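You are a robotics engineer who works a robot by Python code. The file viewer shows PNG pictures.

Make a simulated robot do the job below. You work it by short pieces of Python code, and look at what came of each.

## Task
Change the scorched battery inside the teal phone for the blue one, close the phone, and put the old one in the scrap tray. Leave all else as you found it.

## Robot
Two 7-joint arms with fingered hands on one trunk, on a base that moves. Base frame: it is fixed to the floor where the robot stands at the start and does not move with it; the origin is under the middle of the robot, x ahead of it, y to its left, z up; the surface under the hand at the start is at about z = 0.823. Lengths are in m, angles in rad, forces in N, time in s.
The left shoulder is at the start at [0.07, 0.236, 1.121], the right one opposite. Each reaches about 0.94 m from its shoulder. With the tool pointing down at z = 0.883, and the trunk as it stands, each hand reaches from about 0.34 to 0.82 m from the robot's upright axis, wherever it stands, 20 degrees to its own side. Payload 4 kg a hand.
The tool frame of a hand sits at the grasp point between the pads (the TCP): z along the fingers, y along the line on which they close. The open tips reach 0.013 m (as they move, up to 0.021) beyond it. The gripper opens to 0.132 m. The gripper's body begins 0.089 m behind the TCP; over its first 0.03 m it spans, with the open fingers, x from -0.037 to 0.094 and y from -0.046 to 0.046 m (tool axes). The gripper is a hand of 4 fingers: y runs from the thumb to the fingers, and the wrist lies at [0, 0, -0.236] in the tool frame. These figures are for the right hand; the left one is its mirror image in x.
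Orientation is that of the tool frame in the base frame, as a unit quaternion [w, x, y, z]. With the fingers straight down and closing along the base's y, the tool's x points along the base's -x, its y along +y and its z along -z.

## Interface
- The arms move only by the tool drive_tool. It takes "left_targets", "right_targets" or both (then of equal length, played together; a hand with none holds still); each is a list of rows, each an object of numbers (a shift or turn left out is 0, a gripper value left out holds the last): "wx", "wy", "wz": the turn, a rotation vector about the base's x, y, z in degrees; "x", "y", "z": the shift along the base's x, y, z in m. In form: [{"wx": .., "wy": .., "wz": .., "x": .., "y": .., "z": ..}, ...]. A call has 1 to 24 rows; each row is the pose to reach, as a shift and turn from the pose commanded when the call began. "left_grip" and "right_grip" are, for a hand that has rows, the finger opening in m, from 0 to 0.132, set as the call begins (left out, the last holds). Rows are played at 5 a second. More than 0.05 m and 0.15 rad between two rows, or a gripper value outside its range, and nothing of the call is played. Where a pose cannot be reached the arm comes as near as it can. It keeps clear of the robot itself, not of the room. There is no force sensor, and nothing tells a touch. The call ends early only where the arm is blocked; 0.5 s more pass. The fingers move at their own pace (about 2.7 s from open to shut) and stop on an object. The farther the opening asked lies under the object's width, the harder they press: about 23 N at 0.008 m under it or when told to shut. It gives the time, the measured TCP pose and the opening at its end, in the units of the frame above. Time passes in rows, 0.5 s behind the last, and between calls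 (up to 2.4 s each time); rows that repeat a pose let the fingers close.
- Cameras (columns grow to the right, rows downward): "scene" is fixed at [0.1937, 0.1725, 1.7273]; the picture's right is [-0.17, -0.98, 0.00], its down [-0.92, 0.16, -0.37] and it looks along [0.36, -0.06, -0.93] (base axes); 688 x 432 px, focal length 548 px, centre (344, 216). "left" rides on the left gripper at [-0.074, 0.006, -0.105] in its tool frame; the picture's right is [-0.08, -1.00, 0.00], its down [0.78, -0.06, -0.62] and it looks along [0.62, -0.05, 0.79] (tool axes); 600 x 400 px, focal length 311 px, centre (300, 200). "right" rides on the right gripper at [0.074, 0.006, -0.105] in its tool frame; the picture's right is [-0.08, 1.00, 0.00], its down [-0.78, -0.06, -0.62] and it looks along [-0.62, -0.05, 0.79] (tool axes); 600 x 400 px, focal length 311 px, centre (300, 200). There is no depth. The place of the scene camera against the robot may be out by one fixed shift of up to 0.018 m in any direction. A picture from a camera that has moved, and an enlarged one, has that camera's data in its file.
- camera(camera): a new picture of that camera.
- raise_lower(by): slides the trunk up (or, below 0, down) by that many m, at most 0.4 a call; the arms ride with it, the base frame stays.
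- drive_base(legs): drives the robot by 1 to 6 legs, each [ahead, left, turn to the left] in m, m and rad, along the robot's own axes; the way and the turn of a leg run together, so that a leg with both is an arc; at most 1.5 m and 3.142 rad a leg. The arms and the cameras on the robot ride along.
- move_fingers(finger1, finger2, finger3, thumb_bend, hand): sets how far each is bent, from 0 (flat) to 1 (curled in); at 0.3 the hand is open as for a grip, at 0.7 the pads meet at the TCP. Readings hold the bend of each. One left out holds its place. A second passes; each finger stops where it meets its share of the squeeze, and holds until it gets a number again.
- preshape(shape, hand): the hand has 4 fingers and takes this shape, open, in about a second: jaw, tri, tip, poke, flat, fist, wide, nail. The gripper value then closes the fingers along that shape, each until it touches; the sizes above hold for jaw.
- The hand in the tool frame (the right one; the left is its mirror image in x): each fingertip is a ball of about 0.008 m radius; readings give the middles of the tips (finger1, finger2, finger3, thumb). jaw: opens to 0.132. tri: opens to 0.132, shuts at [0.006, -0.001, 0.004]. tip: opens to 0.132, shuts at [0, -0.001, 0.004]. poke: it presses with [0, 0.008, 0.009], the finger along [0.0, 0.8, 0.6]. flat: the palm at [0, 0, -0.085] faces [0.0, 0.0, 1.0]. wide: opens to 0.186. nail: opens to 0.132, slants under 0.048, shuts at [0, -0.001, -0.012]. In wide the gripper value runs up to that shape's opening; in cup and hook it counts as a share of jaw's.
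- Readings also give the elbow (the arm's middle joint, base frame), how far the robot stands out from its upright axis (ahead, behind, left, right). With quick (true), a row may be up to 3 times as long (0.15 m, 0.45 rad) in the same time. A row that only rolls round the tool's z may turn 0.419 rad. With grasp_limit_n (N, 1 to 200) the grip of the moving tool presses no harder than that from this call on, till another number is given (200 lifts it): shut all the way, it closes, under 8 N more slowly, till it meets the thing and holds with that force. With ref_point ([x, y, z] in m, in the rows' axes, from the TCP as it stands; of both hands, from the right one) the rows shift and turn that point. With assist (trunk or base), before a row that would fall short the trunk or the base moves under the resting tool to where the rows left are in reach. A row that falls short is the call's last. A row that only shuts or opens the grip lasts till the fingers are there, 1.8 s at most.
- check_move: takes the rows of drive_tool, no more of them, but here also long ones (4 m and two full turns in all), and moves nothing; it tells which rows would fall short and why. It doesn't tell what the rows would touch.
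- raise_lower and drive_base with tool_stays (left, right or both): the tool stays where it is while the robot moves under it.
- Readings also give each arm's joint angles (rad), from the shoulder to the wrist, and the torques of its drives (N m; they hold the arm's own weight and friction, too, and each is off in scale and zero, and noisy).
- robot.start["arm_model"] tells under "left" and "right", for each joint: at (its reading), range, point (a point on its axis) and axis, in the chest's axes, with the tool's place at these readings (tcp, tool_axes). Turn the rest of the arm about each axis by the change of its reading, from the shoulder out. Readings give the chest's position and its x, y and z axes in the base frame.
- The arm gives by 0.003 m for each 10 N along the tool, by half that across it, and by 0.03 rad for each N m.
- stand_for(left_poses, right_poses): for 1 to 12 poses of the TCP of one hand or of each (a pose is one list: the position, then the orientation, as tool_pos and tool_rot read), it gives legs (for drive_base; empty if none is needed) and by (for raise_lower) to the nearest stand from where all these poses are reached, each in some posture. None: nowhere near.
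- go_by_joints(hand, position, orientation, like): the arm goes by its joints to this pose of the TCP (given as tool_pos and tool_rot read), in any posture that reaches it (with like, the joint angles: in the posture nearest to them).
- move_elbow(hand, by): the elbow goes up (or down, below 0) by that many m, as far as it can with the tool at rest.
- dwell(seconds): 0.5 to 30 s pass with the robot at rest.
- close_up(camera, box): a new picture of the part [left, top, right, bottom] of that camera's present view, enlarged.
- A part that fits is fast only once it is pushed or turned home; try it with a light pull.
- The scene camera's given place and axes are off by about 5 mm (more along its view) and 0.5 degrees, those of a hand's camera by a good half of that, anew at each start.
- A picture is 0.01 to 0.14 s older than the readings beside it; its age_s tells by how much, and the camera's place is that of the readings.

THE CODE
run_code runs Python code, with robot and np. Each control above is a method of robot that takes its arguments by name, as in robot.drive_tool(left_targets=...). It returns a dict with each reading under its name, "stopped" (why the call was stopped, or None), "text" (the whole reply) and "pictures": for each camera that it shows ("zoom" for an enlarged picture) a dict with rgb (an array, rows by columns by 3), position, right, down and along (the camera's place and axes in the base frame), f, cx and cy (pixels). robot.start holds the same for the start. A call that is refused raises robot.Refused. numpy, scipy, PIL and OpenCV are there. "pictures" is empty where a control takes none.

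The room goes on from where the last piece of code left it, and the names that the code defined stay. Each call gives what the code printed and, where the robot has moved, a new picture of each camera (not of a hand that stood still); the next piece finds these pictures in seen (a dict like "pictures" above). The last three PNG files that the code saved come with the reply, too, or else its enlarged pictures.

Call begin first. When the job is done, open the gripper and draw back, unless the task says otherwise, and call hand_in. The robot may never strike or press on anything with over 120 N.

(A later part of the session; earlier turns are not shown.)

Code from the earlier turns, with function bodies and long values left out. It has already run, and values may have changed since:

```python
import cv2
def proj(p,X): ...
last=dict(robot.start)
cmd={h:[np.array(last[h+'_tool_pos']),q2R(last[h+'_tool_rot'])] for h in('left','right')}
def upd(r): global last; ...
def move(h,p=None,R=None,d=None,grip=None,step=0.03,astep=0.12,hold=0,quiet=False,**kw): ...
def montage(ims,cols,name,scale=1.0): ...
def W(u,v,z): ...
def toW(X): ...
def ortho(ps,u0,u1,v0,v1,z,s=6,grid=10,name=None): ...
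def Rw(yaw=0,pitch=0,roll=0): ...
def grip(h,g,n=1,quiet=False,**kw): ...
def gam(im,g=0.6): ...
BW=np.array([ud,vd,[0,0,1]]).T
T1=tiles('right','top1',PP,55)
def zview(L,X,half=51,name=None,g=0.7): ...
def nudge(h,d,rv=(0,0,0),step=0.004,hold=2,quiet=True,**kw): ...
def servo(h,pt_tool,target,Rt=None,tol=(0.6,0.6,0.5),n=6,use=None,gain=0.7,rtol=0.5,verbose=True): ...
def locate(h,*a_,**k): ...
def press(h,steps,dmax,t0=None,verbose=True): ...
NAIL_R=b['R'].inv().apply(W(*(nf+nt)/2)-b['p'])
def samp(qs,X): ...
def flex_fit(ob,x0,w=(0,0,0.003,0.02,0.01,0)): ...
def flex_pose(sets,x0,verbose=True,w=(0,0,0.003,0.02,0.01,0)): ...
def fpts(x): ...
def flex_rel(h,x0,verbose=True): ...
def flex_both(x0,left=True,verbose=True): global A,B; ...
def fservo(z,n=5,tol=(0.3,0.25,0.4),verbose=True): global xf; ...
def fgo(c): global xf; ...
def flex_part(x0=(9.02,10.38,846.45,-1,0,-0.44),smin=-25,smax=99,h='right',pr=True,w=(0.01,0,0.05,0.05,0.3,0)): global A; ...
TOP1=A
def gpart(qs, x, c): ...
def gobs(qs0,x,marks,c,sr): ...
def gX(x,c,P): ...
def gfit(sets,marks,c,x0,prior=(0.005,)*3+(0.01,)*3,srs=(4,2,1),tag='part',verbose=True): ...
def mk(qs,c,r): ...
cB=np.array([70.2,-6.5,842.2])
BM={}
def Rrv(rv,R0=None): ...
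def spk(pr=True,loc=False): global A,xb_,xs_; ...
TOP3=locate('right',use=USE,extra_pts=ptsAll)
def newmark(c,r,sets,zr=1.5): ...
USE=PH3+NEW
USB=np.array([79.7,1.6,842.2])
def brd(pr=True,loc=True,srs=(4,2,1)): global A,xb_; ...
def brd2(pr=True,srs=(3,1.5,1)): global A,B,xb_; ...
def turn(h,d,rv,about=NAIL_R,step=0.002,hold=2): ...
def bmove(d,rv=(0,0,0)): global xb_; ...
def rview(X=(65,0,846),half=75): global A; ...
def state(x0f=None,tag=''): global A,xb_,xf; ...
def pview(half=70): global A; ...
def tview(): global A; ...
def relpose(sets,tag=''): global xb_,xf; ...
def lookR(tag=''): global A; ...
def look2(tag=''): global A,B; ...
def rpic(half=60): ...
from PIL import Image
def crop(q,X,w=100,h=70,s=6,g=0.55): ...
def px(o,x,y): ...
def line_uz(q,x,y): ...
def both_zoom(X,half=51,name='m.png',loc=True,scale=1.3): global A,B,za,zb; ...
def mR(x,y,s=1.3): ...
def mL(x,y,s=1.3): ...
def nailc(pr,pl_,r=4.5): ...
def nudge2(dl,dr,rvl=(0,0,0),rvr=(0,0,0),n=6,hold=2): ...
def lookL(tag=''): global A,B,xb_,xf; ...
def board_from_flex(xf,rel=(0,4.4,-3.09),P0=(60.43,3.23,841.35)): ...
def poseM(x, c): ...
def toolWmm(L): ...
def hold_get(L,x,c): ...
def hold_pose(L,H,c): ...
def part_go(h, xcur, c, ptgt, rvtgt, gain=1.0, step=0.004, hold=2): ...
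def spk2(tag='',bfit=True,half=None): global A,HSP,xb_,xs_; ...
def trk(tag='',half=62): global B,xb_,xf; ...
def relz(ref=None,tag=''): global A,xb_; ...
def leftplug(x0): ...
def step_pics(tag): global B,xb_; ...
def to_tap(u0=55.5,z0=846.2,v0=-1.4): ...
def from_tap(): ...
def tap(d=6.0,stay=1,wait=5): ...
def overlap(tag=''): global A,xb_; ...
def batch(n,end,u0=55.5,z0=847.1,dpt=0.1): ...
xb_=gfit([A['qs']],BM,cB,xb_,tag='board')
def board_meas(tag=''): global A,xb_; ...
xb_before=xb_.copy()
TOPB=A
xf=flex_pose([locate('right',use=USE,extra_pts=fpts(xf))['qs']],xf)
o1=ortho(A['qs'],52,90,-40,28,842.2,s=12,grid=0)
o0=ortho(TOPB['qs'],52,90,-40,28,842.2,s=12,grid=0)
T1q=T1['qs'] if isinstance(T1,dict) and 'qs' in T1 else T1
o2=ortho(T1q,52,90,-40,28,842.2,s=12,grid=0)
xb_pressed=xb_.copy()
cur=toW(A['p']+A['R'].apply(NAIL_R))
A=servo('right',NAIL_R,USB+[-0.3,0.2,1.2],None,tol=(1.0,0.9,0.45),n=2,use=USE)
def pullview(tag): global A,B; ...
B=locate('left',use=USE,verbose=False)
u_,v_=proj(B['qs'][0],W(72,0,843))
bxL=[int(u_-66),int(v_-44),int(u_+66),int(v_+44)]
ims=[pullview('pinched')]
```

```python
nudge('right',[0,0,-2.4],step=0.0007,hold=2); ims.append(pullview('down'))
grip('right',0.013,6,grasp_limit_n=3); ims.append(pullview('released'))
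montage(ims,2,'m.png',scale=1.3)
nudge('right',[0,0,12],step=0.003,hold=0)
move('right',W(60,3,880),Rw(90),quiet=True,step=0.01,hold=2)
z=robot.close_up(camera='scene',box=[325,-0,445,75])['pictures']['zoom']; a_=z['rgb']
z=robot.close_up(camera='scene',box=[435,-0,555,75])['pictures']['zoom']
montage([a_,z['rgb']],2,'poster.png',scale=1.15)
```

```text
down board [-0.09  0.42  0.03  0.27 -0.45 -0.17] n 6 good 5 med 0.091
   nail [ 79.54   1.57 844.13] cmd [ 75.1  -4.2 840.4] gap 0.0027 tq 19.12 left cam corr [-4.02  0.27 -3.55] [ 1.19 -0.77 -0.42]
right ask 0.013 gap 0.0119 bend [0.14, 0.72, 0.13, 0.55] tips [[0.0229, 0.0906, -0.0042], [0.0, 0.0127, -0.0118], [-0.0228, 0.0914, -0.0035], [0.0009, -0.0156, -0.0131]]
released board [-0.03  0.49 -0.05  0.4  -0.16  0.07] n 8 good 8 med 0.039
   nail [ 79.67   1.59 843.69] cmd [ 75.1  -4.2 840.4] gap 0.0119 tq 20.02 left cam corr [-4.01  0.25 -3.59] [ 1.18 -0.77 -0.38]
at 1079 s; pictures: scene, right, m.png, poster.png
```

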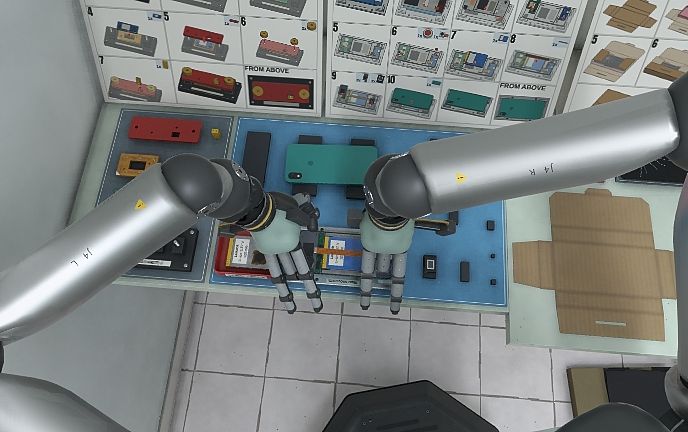

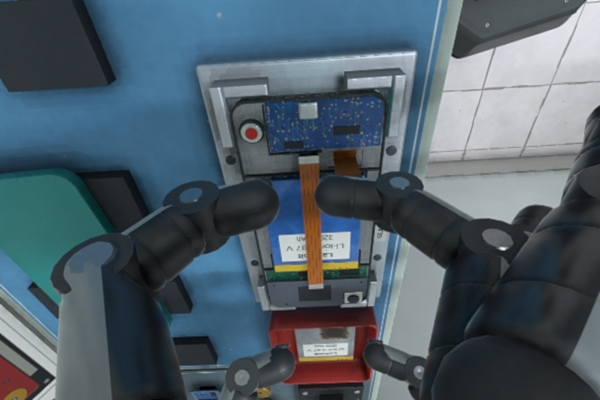

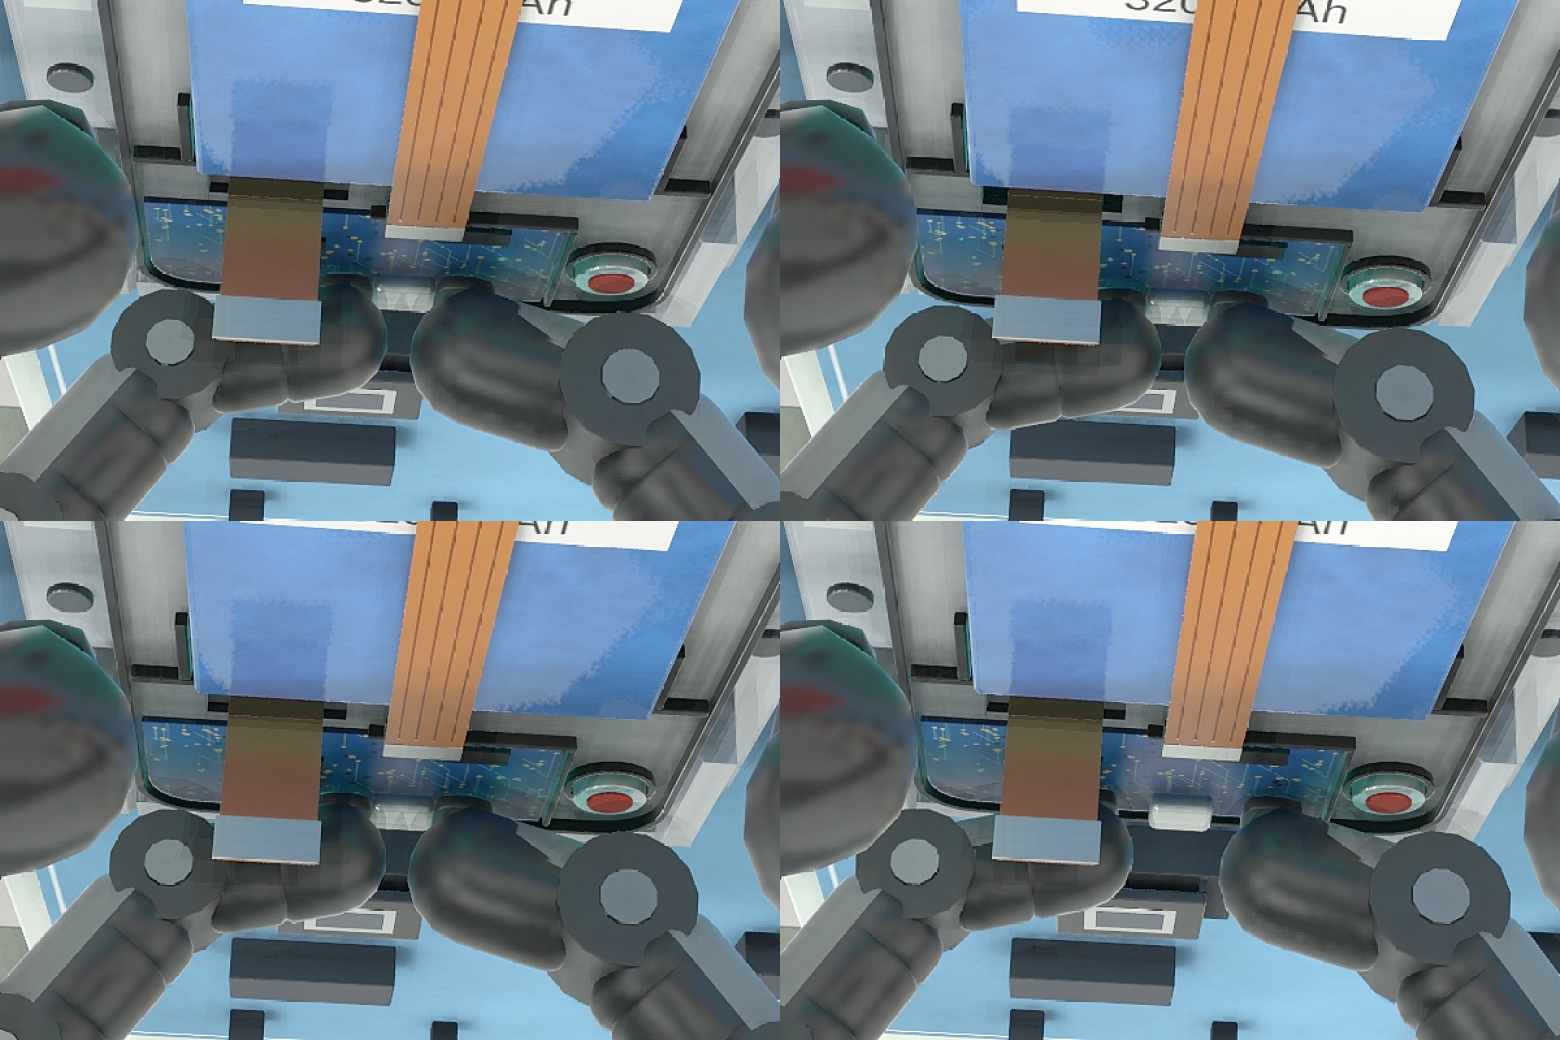

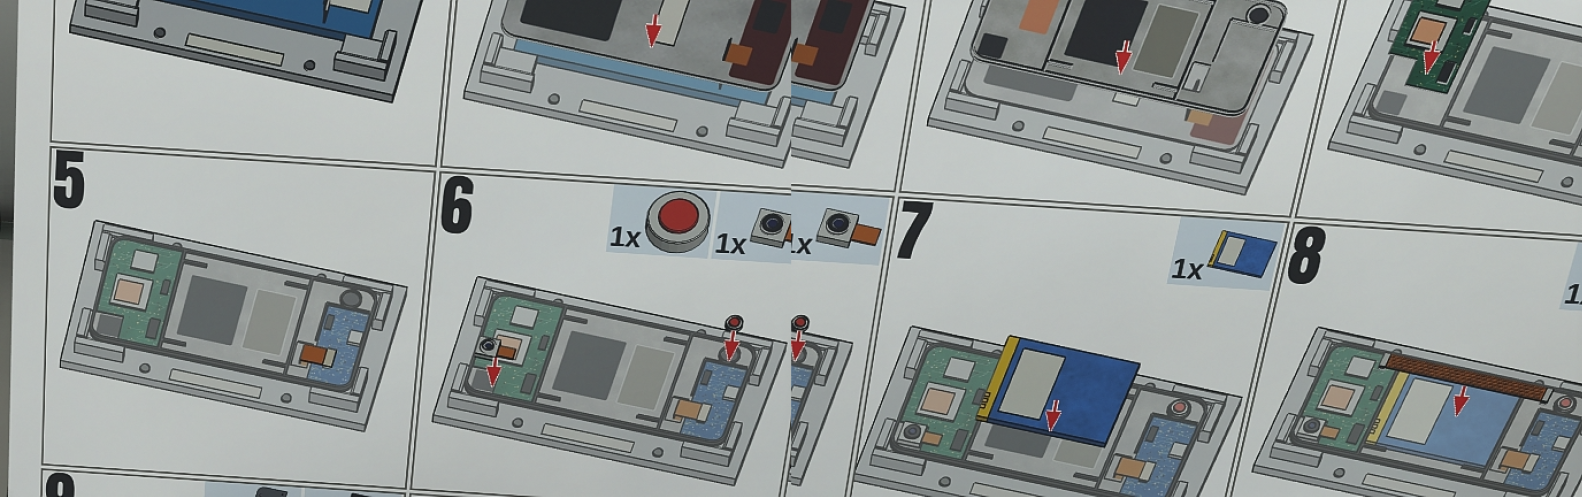

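```python
move('right',W(52,-8,880),Rw(90),quiet=True,step=0.01,hold=2)
grip('right',0.05,3,quiet=True)
A=locate('right',use=USE,extra_pts=[W(52,-17,842),W(52,-17,855)]); NOW=A
def qs_of(S): return S['qs'] if isinstance(S,dict) and 'qs' in S else S
ims=[]
for nm,S,z_ in (('T1',T1,844.5),('TOP1',TOP1,841.0),('TOP3',TOP3,841.0),('TOPB',TOPB,841.0),('NOW',NOW,841.0)):
    q=qs_of(S); print(nm,'cam',np.round(toW(q[0]['position']),1))
    ims.append(gam(ortho(q,44,60,-29,-4,z_,s=19,grid=2),0.7))
montage(ims,5,'m.png')
```

```text
right n 25 good 22 TCP(P) [ 57.77  -5.97 881.71] minus reading [4.04 0.8  0.51] rot [ 0.79 -0.66 -0.16]
T1 cam [  -5.   -47.8 1035.1]
TOP1 cam [122.5  -5.4 999. ]
TOP3 cam [105.6  -7.6 996.5]
TOPB cam [126.8   0.6 985.7]
NOW cam [129.8 -11.3 987.7]
at 1082 s; pictures: scene, right, m.png
```

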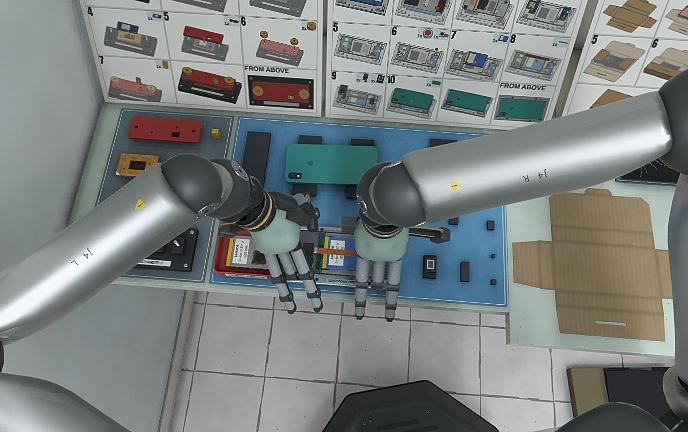

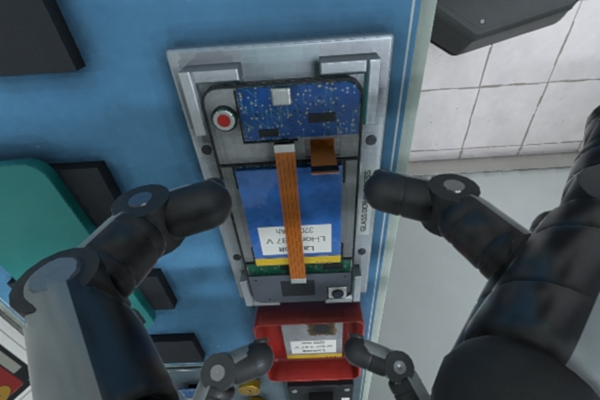

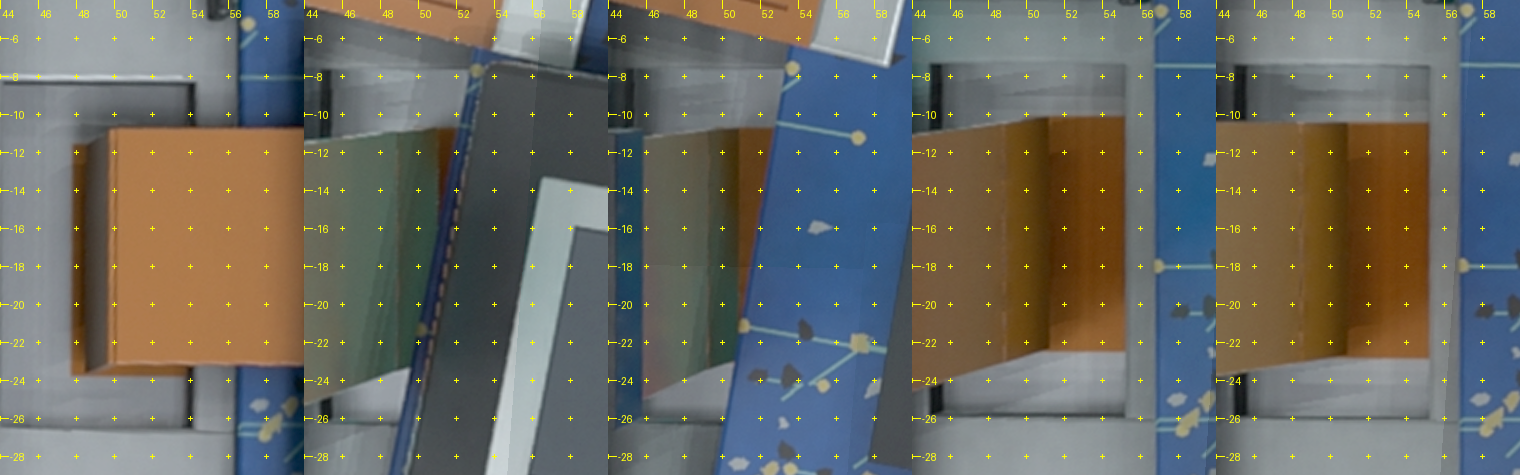

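```python
def leftshot():
    z=robot.close_up(camera='left',box=bxL)['pictures']['zoom']; return z['rgb']
def shifts(a,b):
    out={}
    for nm,(x,y,r) in dict(tab=(205,255,16),tabhinge=(180,146,12),motor=(468,212,30),rib=(525,143,22),usb=(310,225,22)).items():
        ga=cv2.GaussianBlur(a.astype(np.float32).mean(2),(0,0),1); gb=cv2.GaussianBlur(b.astype(np.float32).mean(2),(0,0),1)
        t=ga[y-r:y+r,x-r:x+r]; s=18; m=cv2.matchTemplate(gb[y-r-s:y+r+s,x-r-s:x+r+s],t,cv2.TM_CCOEFF_NORMED); j,i=np.unravel_index(m.argmax(),m.shape)
        if 0<i<2*s and 0<j<2*s:
            sub=lambda a,b,c:0.5*(a-c)/(a-2*b+c)
            out[nm]=(round(float(i+sub(*m[j,i-1:i+2])-s),2),round(float(j+sub(*m[j-1:j+2,i])-s),2),round(float(m.max()),2))
    return out
LS0=leftshot(); Image.fromarray(gam(LS0,0.7)).resize((1200,800)).save('l.png')
OFFN=toW(A['p']+A['R'].apply(NAIL_R))-toW(cmd['right'][0]); print('nail - cmd',OFFN)
grip('right',0.0,6,quiet=True,grasp_limit_n=5)
def pressR(P,F=7.5,zs=872,look=False):
    global A
    P=np.array(P,float)
    cz=toW(cmd['right'][0])
    move('right',W(P[0]-OFFN[0],P[1]-OFFN[1],max(cz[2],zs)),Rw(90),quiet=True,step=0.012)
    move('right',W(*(P-OFFN+[0,0,6])),Rw(90),quiet=True,step=0.006,hold=2)
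    A=servo('right',NAIL_R,P+[0,0,3.5],None,tol=(1.2,1.2,1.5),n=1,use=USE,verbose=False); print('over',np.round(A['cur'],1))
    t0=last['right_joint torques'][0]
    press('right',[max(A['cur'][2]-P[2]-0.5,0.5),2.5,2.5,2,2,1.5,1.5,1.5],F,t0=t0,verbose=False); print('drop',round(t0-last['right_joint torques'][0],2),'cmd',np.round(toW(cmd['right'][0]),1))
    upd(robot.dwell(seconds=1.5))
    im=None
    if look: im=both_zoom(P,half=70,name=None)
    nudge('right',[0,0,14],step=0.002,hold=0)
    c=toW(cmd['right'][0]); move('right',W(c[0],c[1],zs),Rw(90),quiet=True,step=0.008)
    return im
ims=pressR([2,-15,845.6],look=True)
ims+=pressR([2,21,845.6],look=True)
move('right',W(70,0,885),Rw(90),quiet=True,step=0.015,hold=1)
LS1=leftshot(); print(shifts(LS0,LS1))
montage(ims,2,'m.png')
```

```text
nail - cmd [3.8475 3.9678 3.9042]
over [  1.8 -13.7 849.8]
drop 7.84 cmd [ -0.8 -19.  833.5]
over [  1.2  22.7 849.3]
drop 7.66 cmd [ -0.4  15.3 833.1]
{'tab': (0.67, 0.09, 0.99), 'tabhinge': (0.35, -0.18, 0.99), 'motor': (1.34, -0.01, 0.99), 'rib': (1.28, 0.05, 1.0), 'usb': (1.15, 0.08, 1.0)}
at 1110 s; pictures: scene, right, l.png, m.png
```

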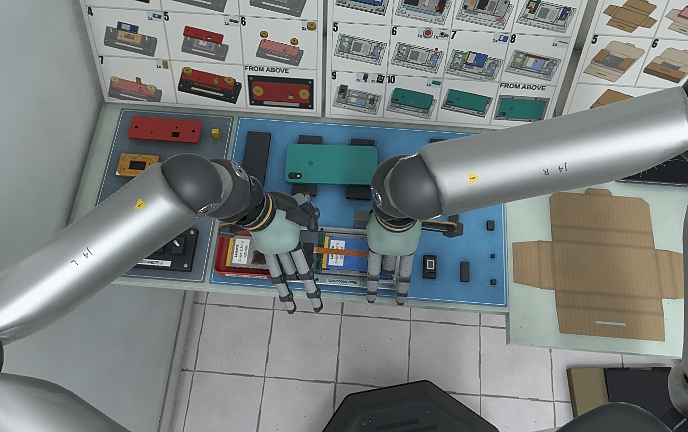

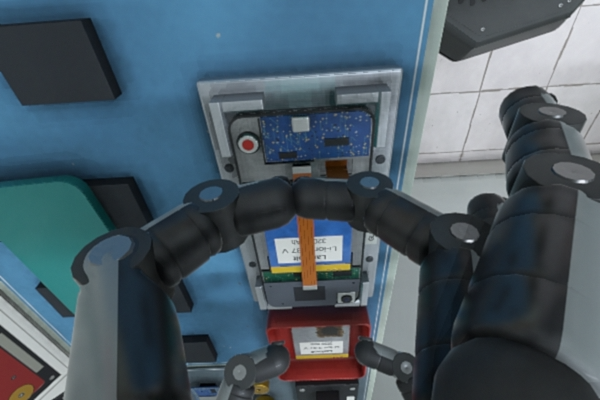

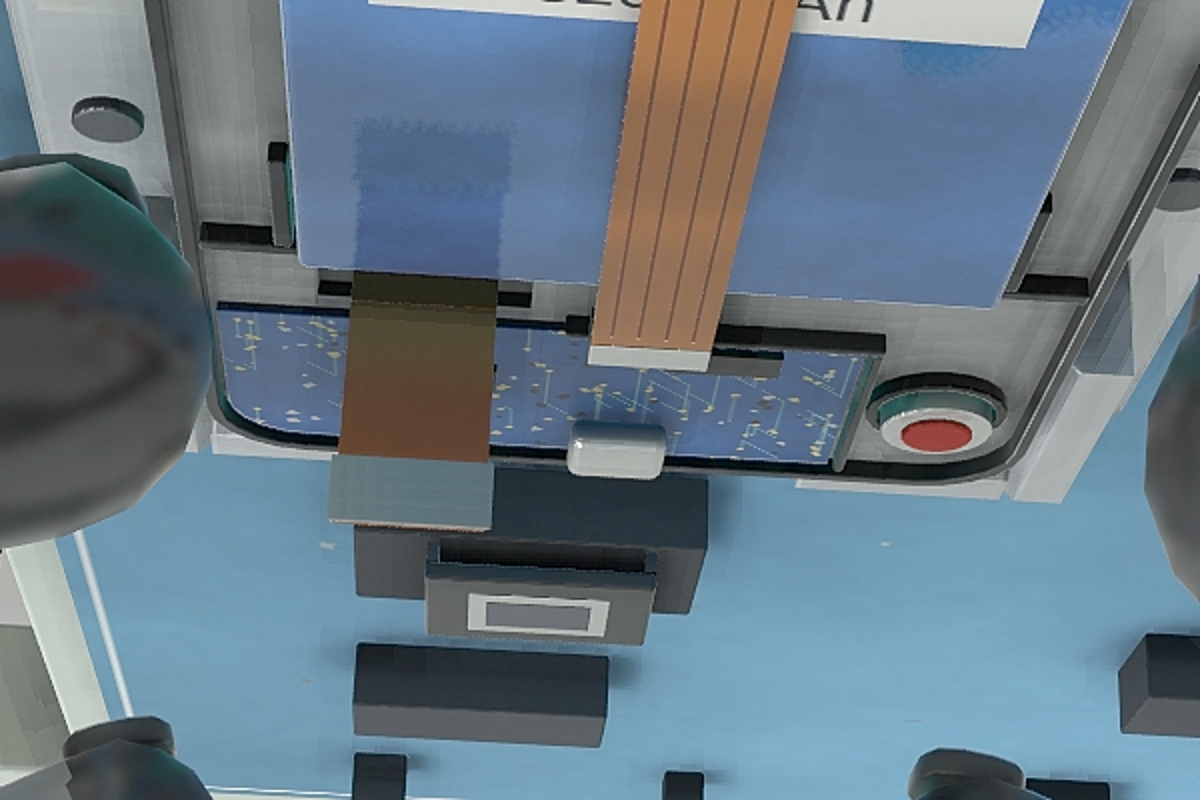

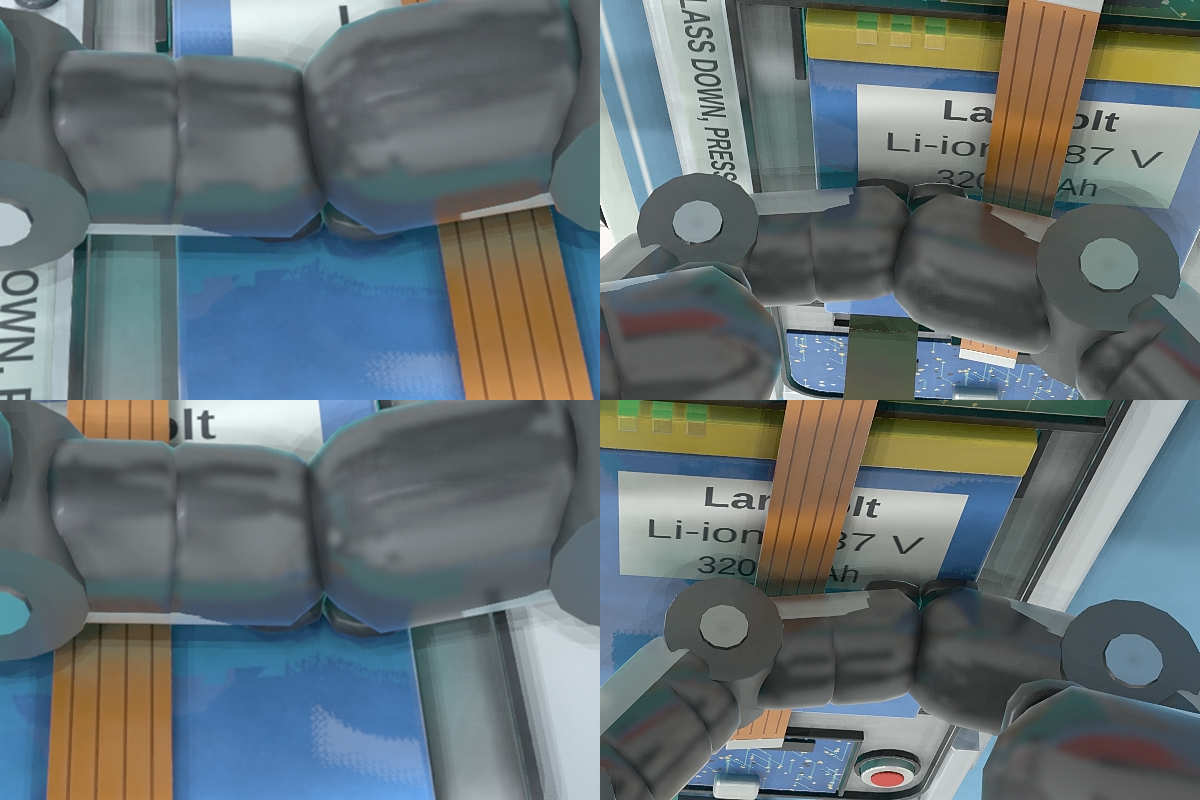

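```python
def pulltest(dz=2.2):
    global A
    grip('right',0.013,4,quiet=True,grasp_limit_n=3)
    move('right',W(76.5,-3,856),Rw(90),quiet=True,step=0.008,hold=1)
    move('right',W(75.8,-3.5,844.5),Rw(90),quiet=True,step=0.004,hold=2)
    A=servo('right',NAIL_R,USB+[-0.3,0.2,1.4],None,tol=(1.0,0.9,0.5),n=3,use=USE)
    grip('right',0.0,7,grasp_limit_n=3)
    a=leftshot(); tq=last['right_joint torques'][0]
    nudge('right',[0,0,dz],step=0.0007,hold=2); b=leftshot(); print('pulled',shifts(a,b),'dtq',round(last['right_joint torques'][0]-tq,2),'gap',last['right_finger_gap'])
    nudge('right',[0,0,-dz-0.2],step=0.0007,hold=2)
    grip('right',0.013,6,grasp_limit_n=3,quiet=True); c=leftshot(); print('released',shifts(a,c))
    nudge('right',[0,0,12],step=0.003,hold=0)
    move('right',W(70,0,880),Rw(90),quiet=True,step=0.01,hold=1)
    return a,b,c
a_,b_,c_=pulltest()
montage([gam(a_,0.7),gam(b_,0.7)],2,'m.png',scale=1.3)
```

```text
servo [ 81.36   3.62 847.06] rot err [0. 0. 0.] cmd [ 75.8  -3.5 844.5]
 servo [ 78.95   2.63 843.71] rot err [0. 0. 0.] cmd [ 74.4  -4.8 841.9]
right ask 0.0 gap 0.0024 bend [0.14, 0.74, 0.14, 0.89] tips [[0.0233, 0.0906, -0.003], [-0.0005, 0.0093, -0.0099], [-0.0231, 0.0908, -0.0025], [0.0, -0.0124, -0.0133]]
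pulled {'tabhinge': (-0.99, -0.67, 0.97), 'motor': (-1.02, -0.42, 0.97), 'rib': (-0.99, -0.48, 0.99), 'usb': (-1.41, -1.32, 0.88)} dtq -0.2 gap 0.0006
released {'tab': (-2.95, -0.0, 1.0), 'tabhinge': (-0.92, 0.08, 0.97), 'motor': (-0.98, 0.11, 0.97), 'rib': (-1.14, 0.33, 0.99), 'usb': (-4.94, 0.1, 0.96)}
at 1125 s; pictures: scene, right, m.png
```

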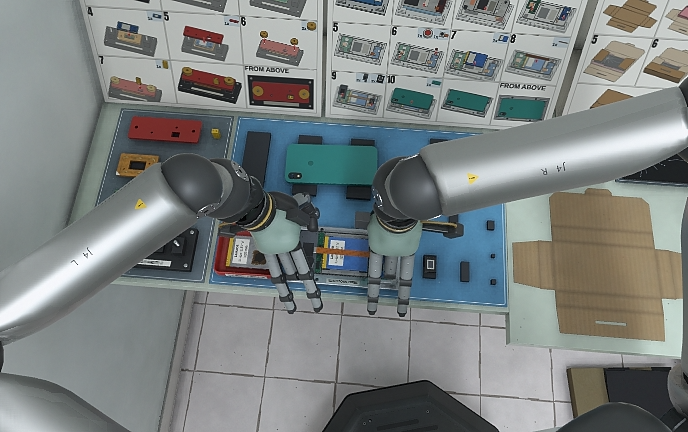

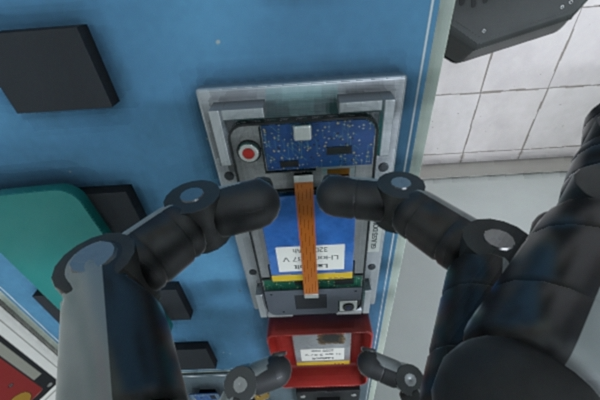

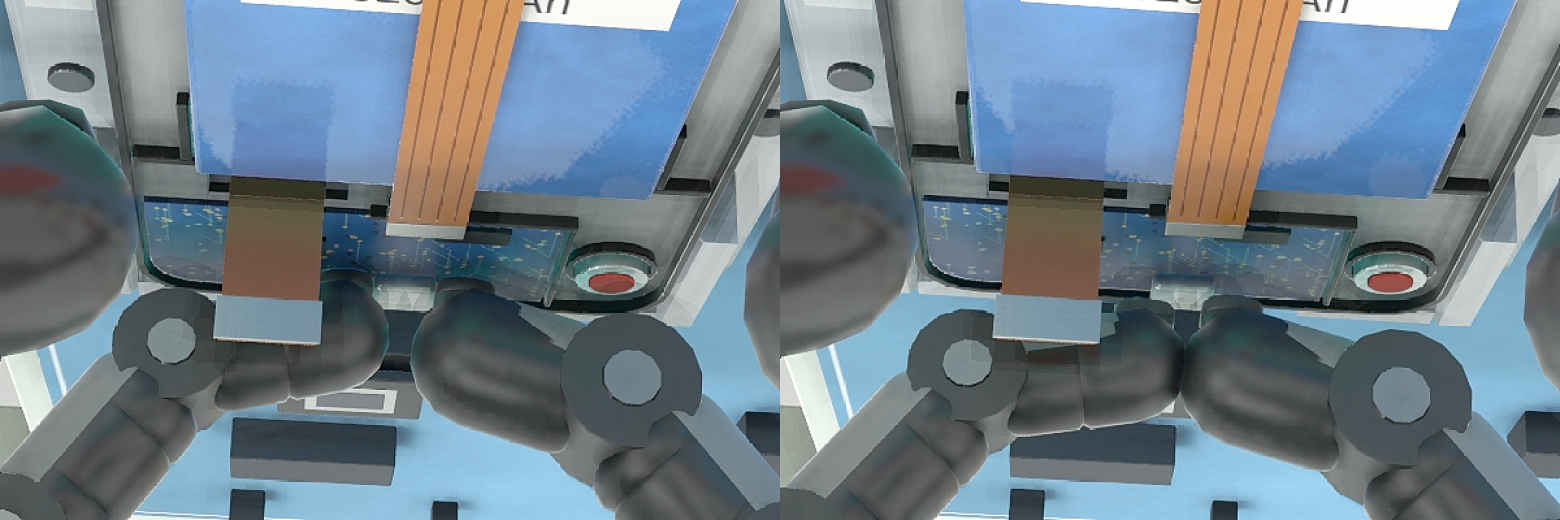

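```python
def pulltest(dz=2.0,F=6,zt=1.0):
    global A
    grip('right',0.013,4,quiet=True,grasp_limit_n=F)
    move('right',W(75.5,-4,856),Rw(90),quiet=True,step=0.008,hold=1)
    move('right',W(74.8,-4.8,844),Rw(90),quiet=True,step=0.004,hold=2)
    A=servo('right',NAIL_R,USB+[-0.3,0.2,zt],None,tol=(1.0,1.0,0.4),n=3,use=USE)
    grip('right',0.0,7,grasp_limit_n=F)
    a=leftshot(); tq=last['right_joint torques'][0]
    nudge('right',[0,0,dz],step=0.0007,hold=2); b=leftshot(); print('pulled',shifts(a,b),'dtq',round(last['right_joint torques'][0]-tq,2),'gap',last['right_finger_gap'])
    nudge('right',[0,0,-dz-0.2],step=0.0007,hold=2)
    grip('right',0.013,6,grasp_limit_n=3,quiet=True); c=leftshot(); print('released',shifts(a,c))
    nudge('right',[0,0,12],step=0.003,hold=0)
    move('right',W(70,0,880),Rw(90),quiet=True,step=0.01,hold=1)
    return a,b,c
a_,b_,c_=pulltest()
montage([gam(a_,0.7),gam(b_,0.7)],2,'m.png',scale=1.3)
```

```text
servo [ 78.56  -0.3  846.82] rot err [0. 0. 0.] cmd [ 74.8  -4.8 844. ]
 servo [ 80.41   2.87 845.11] rot err [0. 0. 0.] cmd [ 75.4  -3.3 841.3]
 servo [ 78.85   1.14 843.9 ] rot err [0. 0. 0.] cmd [ 74.7  -4.1 839.9]
 servo [ 78.76   1.66 843.29] rot err [0. 0. 0.] cmd [ 74.7  -3.6 839.5]
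right ask 0.0 gap 0.0029 bend [0.23, 0.74, 0.23, 0.89] tips [[0.0233, 0.0807, 0.0021], [0.0005, 0.0086, -0.0106], [-0.0233, 0.0813, 0.0019], [0.0002, -0.0119, -0.0128]]
pulled {'tab': (-7.21, 0.04, 1.0), 'tabhinge': (0.31, 0.58, 0.97), 'motor': (-0.24, 0.6, 0.98), 'rib': (-0.43, 0.51, 0.99), 'usb': (0.09, 0.6, 0.99)} dtq 0.69 gap 0.0028
released {'tab': (-12.13, -0.98, 1.0), 'tabhinge': (0.13, -0.41, 0.97), 'motor': (-0.06, -0.59, 0.9), 'rib': (-0.54, 0.06, 0.99), 'usb': (-5.43, -0.84, 0.93)}
at 1139 s; pictures: scene, m.png
```

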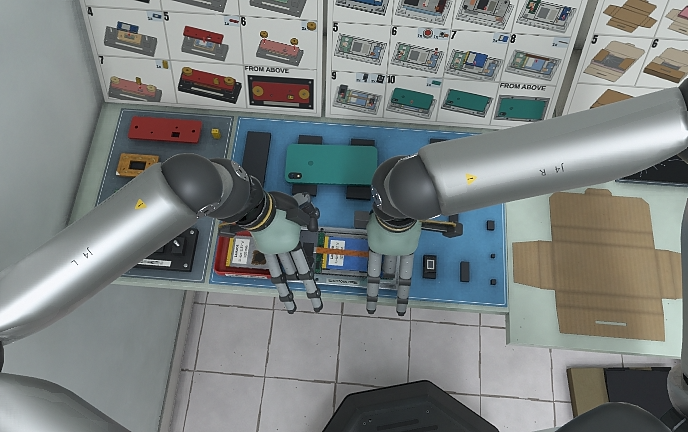

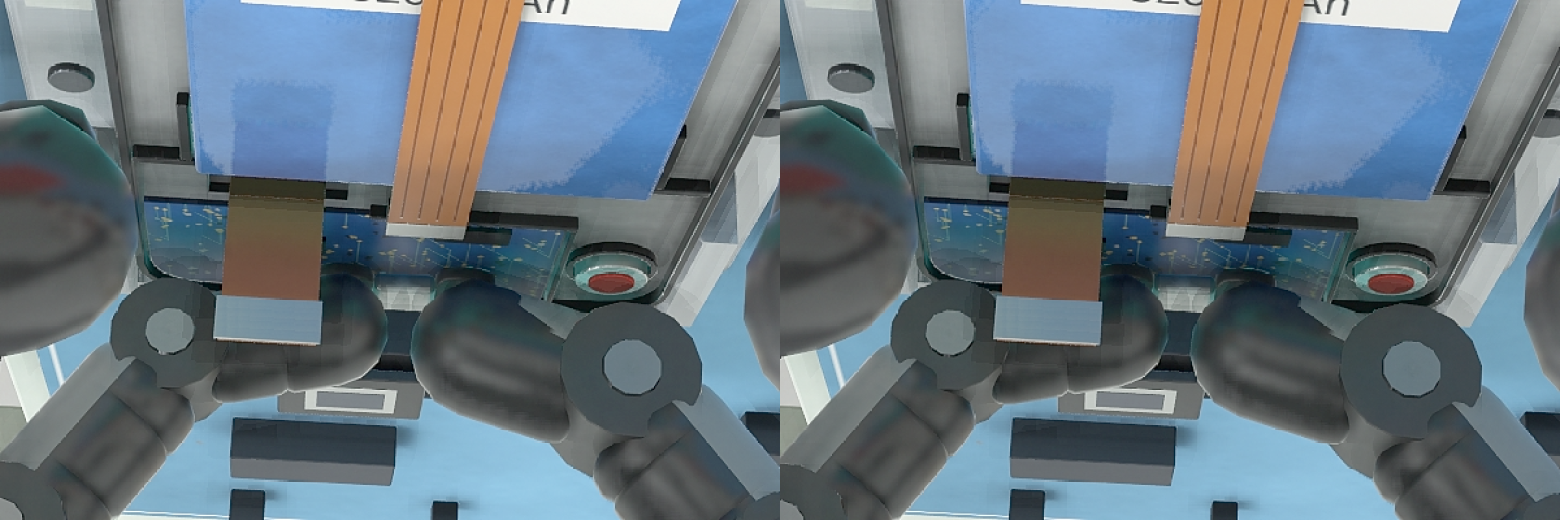

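```python
a_,b_,c_=pulltest(dz=3.6,F=6,zt=1.1)
montage([gam(a_,0.7),gam(b_,0.7)],2,'m.png',scale=1.3)
```

```text
servo [ 79.11   0.98 846.4 ] rot err [0. 0. 0.] cmd [ 74.8  -4.8 844. ]
 servo [ 79.7    1.68 844.49] rot err [0. 0. 0.] cmd [ 74.8  -4.2 841.8]
 servo [ 80.11   1.71 843.97] rot err [0. 0. 0.] cmd [ 74.8  -4.2 841. ]
 servo [ 79.86   1.41 843.63] rot err [0. 0. 0.] cmd [ 74.3  -4.2 840.5]
right ask 0.0 gap 0.0028 bend [0.2, 0.74, 0.2, 0.9] tips [[0.0228, 0.085, -0.0002], [0.0003, 0.009, -0.0109], [-0.0235, 0.0833, 0.0012], [0.0001, -0.0121, -0.0126]]
pulled {'tab': (-0.17, 0.05, 1.0), 'tabhinge': (-0.46, 0.08, 0.83), 'motor': (-0.2, 0.19, 0.94), 'rib': (-0.12, -0.04, 1.0), 'usb': (2.81, 12.93, 0.97)} dtq 0.35 gap 0.0024
released {'tab': (-6.59, -0.01, 1.0), 'tabhinge': (-0.39, -0.22, 0.9), 'motor': (-0.83, 0.36, 0.91), 'rib': (-1.31, 0.54, 0.99), 'usb': (-3.28, -1.38, 0.95)}
at 1155 s; pictures: scene, m.png
```

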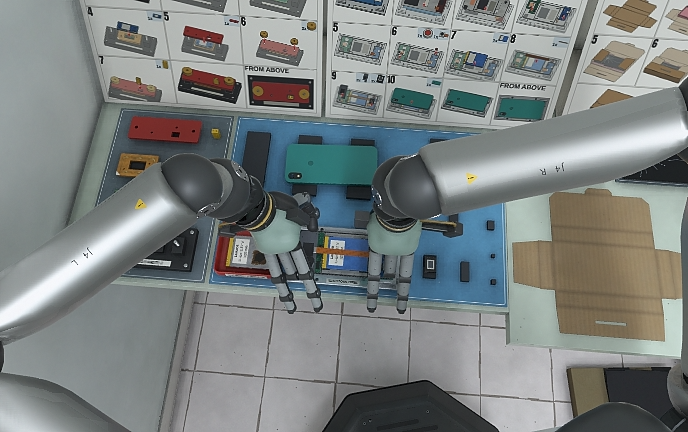

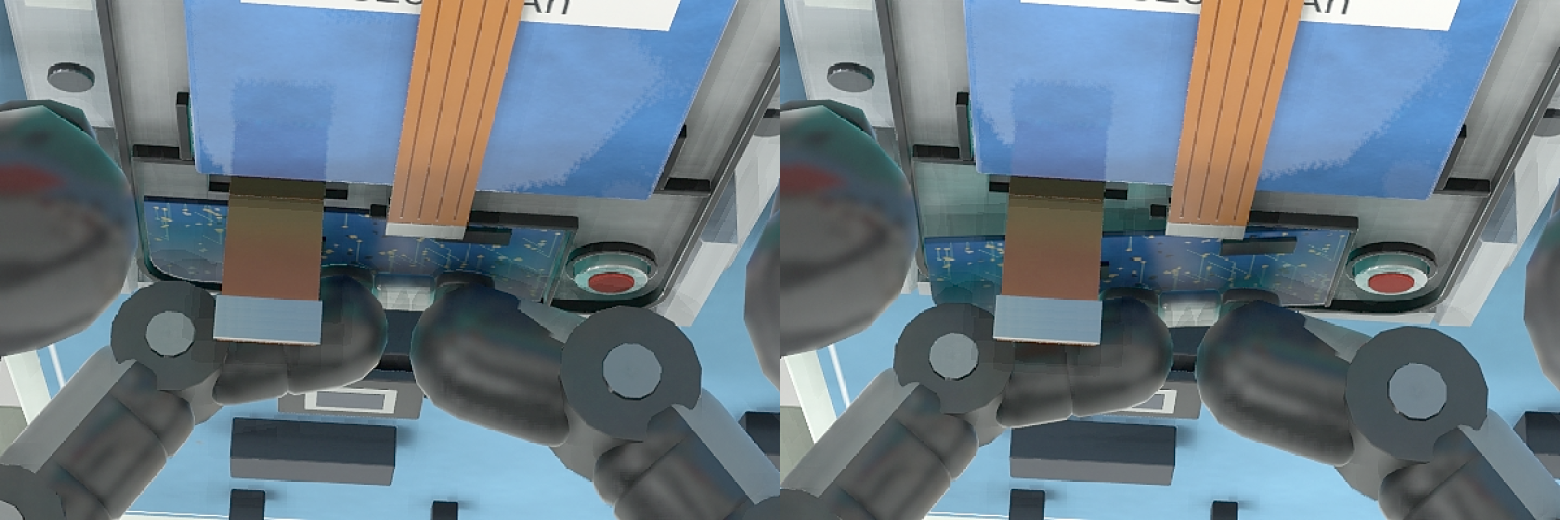

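```python
grip('right',0.05,4,quiet=True)
move('right',W(52,-8,880),Rw(90),quiet=True,step=0.01,hold=2)
xb_=np.zeros(6); board_meas('now')
xf=flex_pose([locate('right',use=USE,extra_pts=fpts(xf))['qs']],xf)
o1=ortho(A['qs'],44,90,-40,40,842.2,s=11,grid=5,name='o.png')
```

```text
now board [-0.43  0.62  0.44 -0.18 -0.22  0.2 ] n 19 good 19 med 0.014
right n 25 good 21 TCP(P) [ 57.44  -4.71 882.06] minus reading [3.49 0.87 1.36] rot [ 0.65 -0.67 -0.09]
flex [  0.41   3.54 846.94  -0.25   1.66  -0.35] n 52 ends 2 rms 0.014 stations [-48, -46, -42, -36, -22, -14, 14, 22, 30, 36, 42, 46, 48]
at 1157 s; pictures: scene, right, o.png
```

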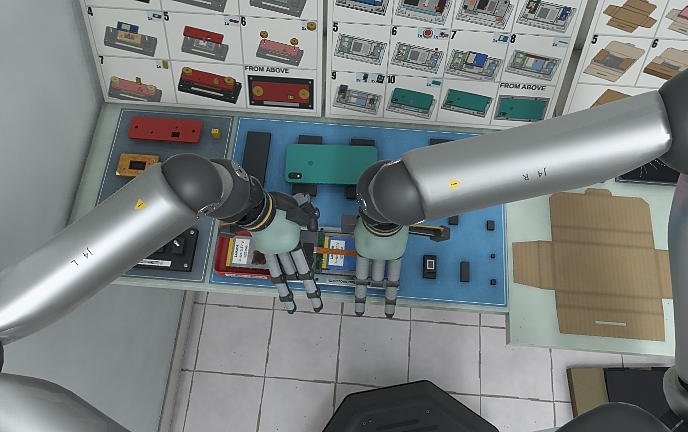

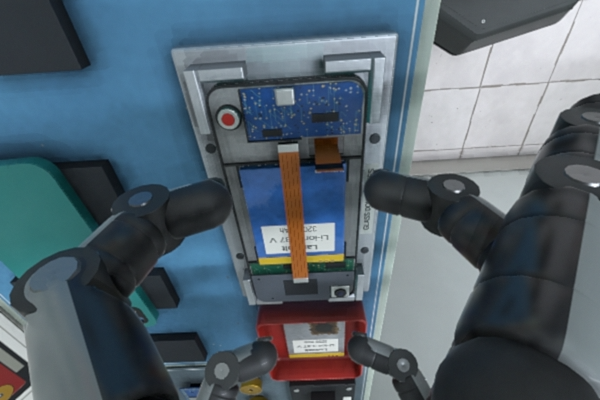

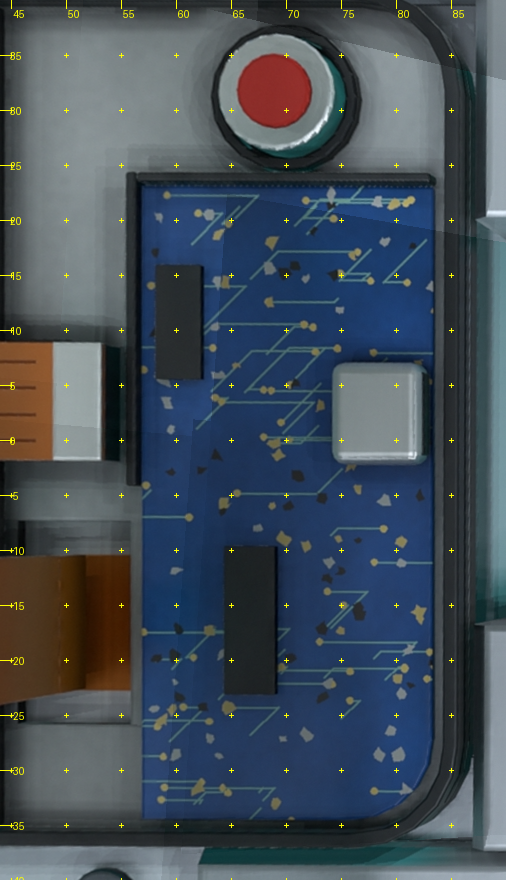

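```python
grip('right',0.0,6,quiet=True,grasp_limit_n=5)
pressR([69.3,-4.5,842.6],F=5.5)
grip('right',0.05,4,quiet=True)
move('right',W(50,3,878),Rw(90),quiet=True,step=0.01,hold=3)
board_meas('after press'); print('first press',np.round(xb_pressed,2))
xb2_=gfit([NOW['qs']],BM,cB,np.zeros(6),tag='NOW (fast)')
```

```text
right n 3 good 3 TCP(P) [ 72.63  -7.18 847.35] minus reading [ 7.37 -0.56  3.45] rot [ 0.45 -0.55  0.42]
right n 3 good 3 TCP(P) [ 72.58  -7.2  843.89] minus reading [ 7.26 -0.7   3.29] rot [ 0.62 -1.07  0.23]
over [ 71.3  -4.7 847.8]
drop 6.54 cmd [ 63.6  -8.5 830.7]
after press board [ 0.15  0.11  0.56 -0.1  -0.18  0.1 ] n 19 good 19 med 0.015
first press [-0.03  0.27  0.18 -0.15 -0.09  0.13]
NOW (fast) [ 0.03  0.15  0.32 -0.05 -0.23  0.05] n 19 good 19 med 0.022
at 1174 s; pictures: scene, right, 8745_zoom.png, 8746_zoom.png, 8747_zoom.png
```

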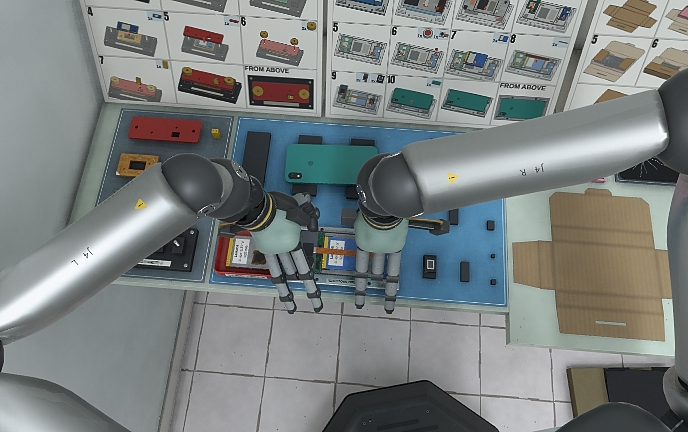

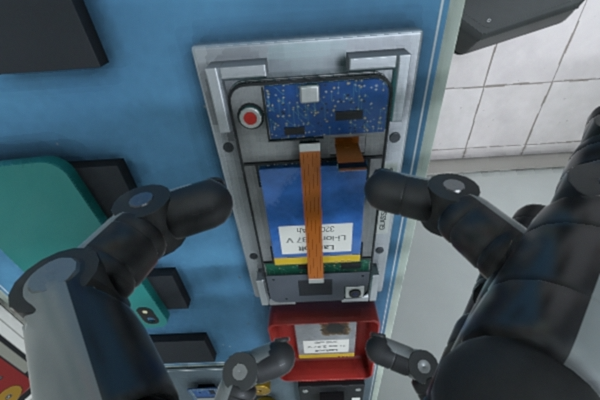

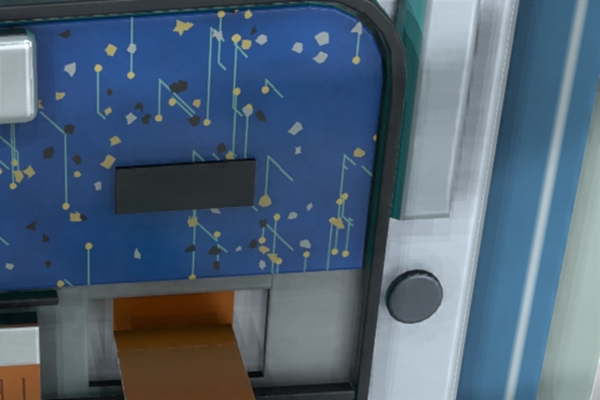

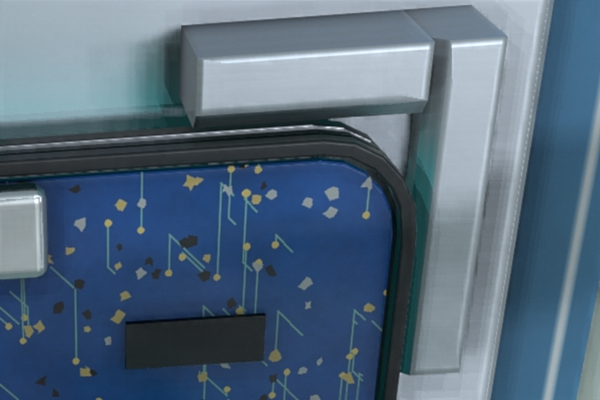

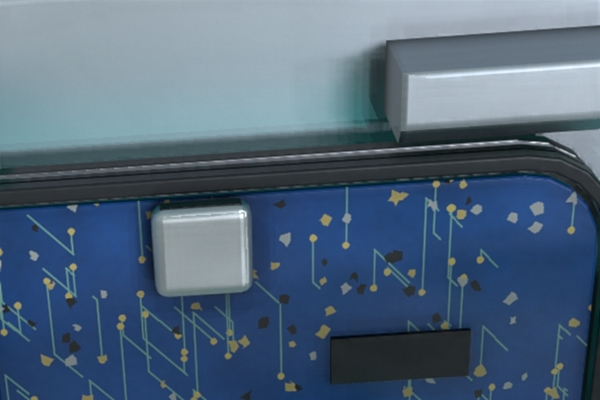

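```python
OFFN=toW(A['p']+A['R'].apply(NAIL_R))-toW(cmd['right'][0]); print('nail - cmd',OFFN)
move('right',W(30,-21,878),Rw(90),quiet=True,step=0.01)
grip('right',0.0,6,quiet=True,grasp_limit_n=5)
move('right',W(32,-21,848),Rw(90),quiet=True,step=0.008,hold=2)
A=servo('right',NAIL_R,[37,-16.5,851],None,tol=(1.5,1.0,0.8),n=2,use=USE); print(A['good'])
cur=A['cur']; ims=[gam(leftshot(),0.7)]
nudge('right',[16,0,0],step=0.002,hold=1); ims.append(gam(leftshot(),0.7))
nudge('right',[66.5-cur[0]-16,0,-0.5],step=0.002,hold=2); ims.append(gam(leftshot(),0.7))
A=locate('right',use=USE); print(toW(A['p']+A['R'].apply(NAIL_R)),toW(cmd['right'][0]),last['right_joint torques'])
ims.append(gam(zview(A,W(67,-17,845),half=60)['rgb'],0.7)[::-1,::-1])
montage(ims,2,'m.png',scale=1.2)
```

```text
nail - cmd [5.3892 6.0348 5.6771]
 servo [ 34.59 -16.12 851.26] rot err [0. 0. 0.] cmd [ 32. -21. 848.]
 servo [ 35.96 -16.46 851.41] rot err [0. 0. 0.] cmd [ 33.7 -21.  848. ]
18
right n 18 good 14 TCP(P) [ 68.99 -17.25 845.46] minus reading [ 4.62  2.09 -0.94] rot [ 0.44 -0.59  0.09]
[ 68.1347 -15.8364 850.3329] [ 64.2234 -21.     847.5   ] [19.34, 3.18, 6.81, -2.86, -0.22, 0.04, -0.07]
at 1185 s; pictures: scene, right, m.png
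```

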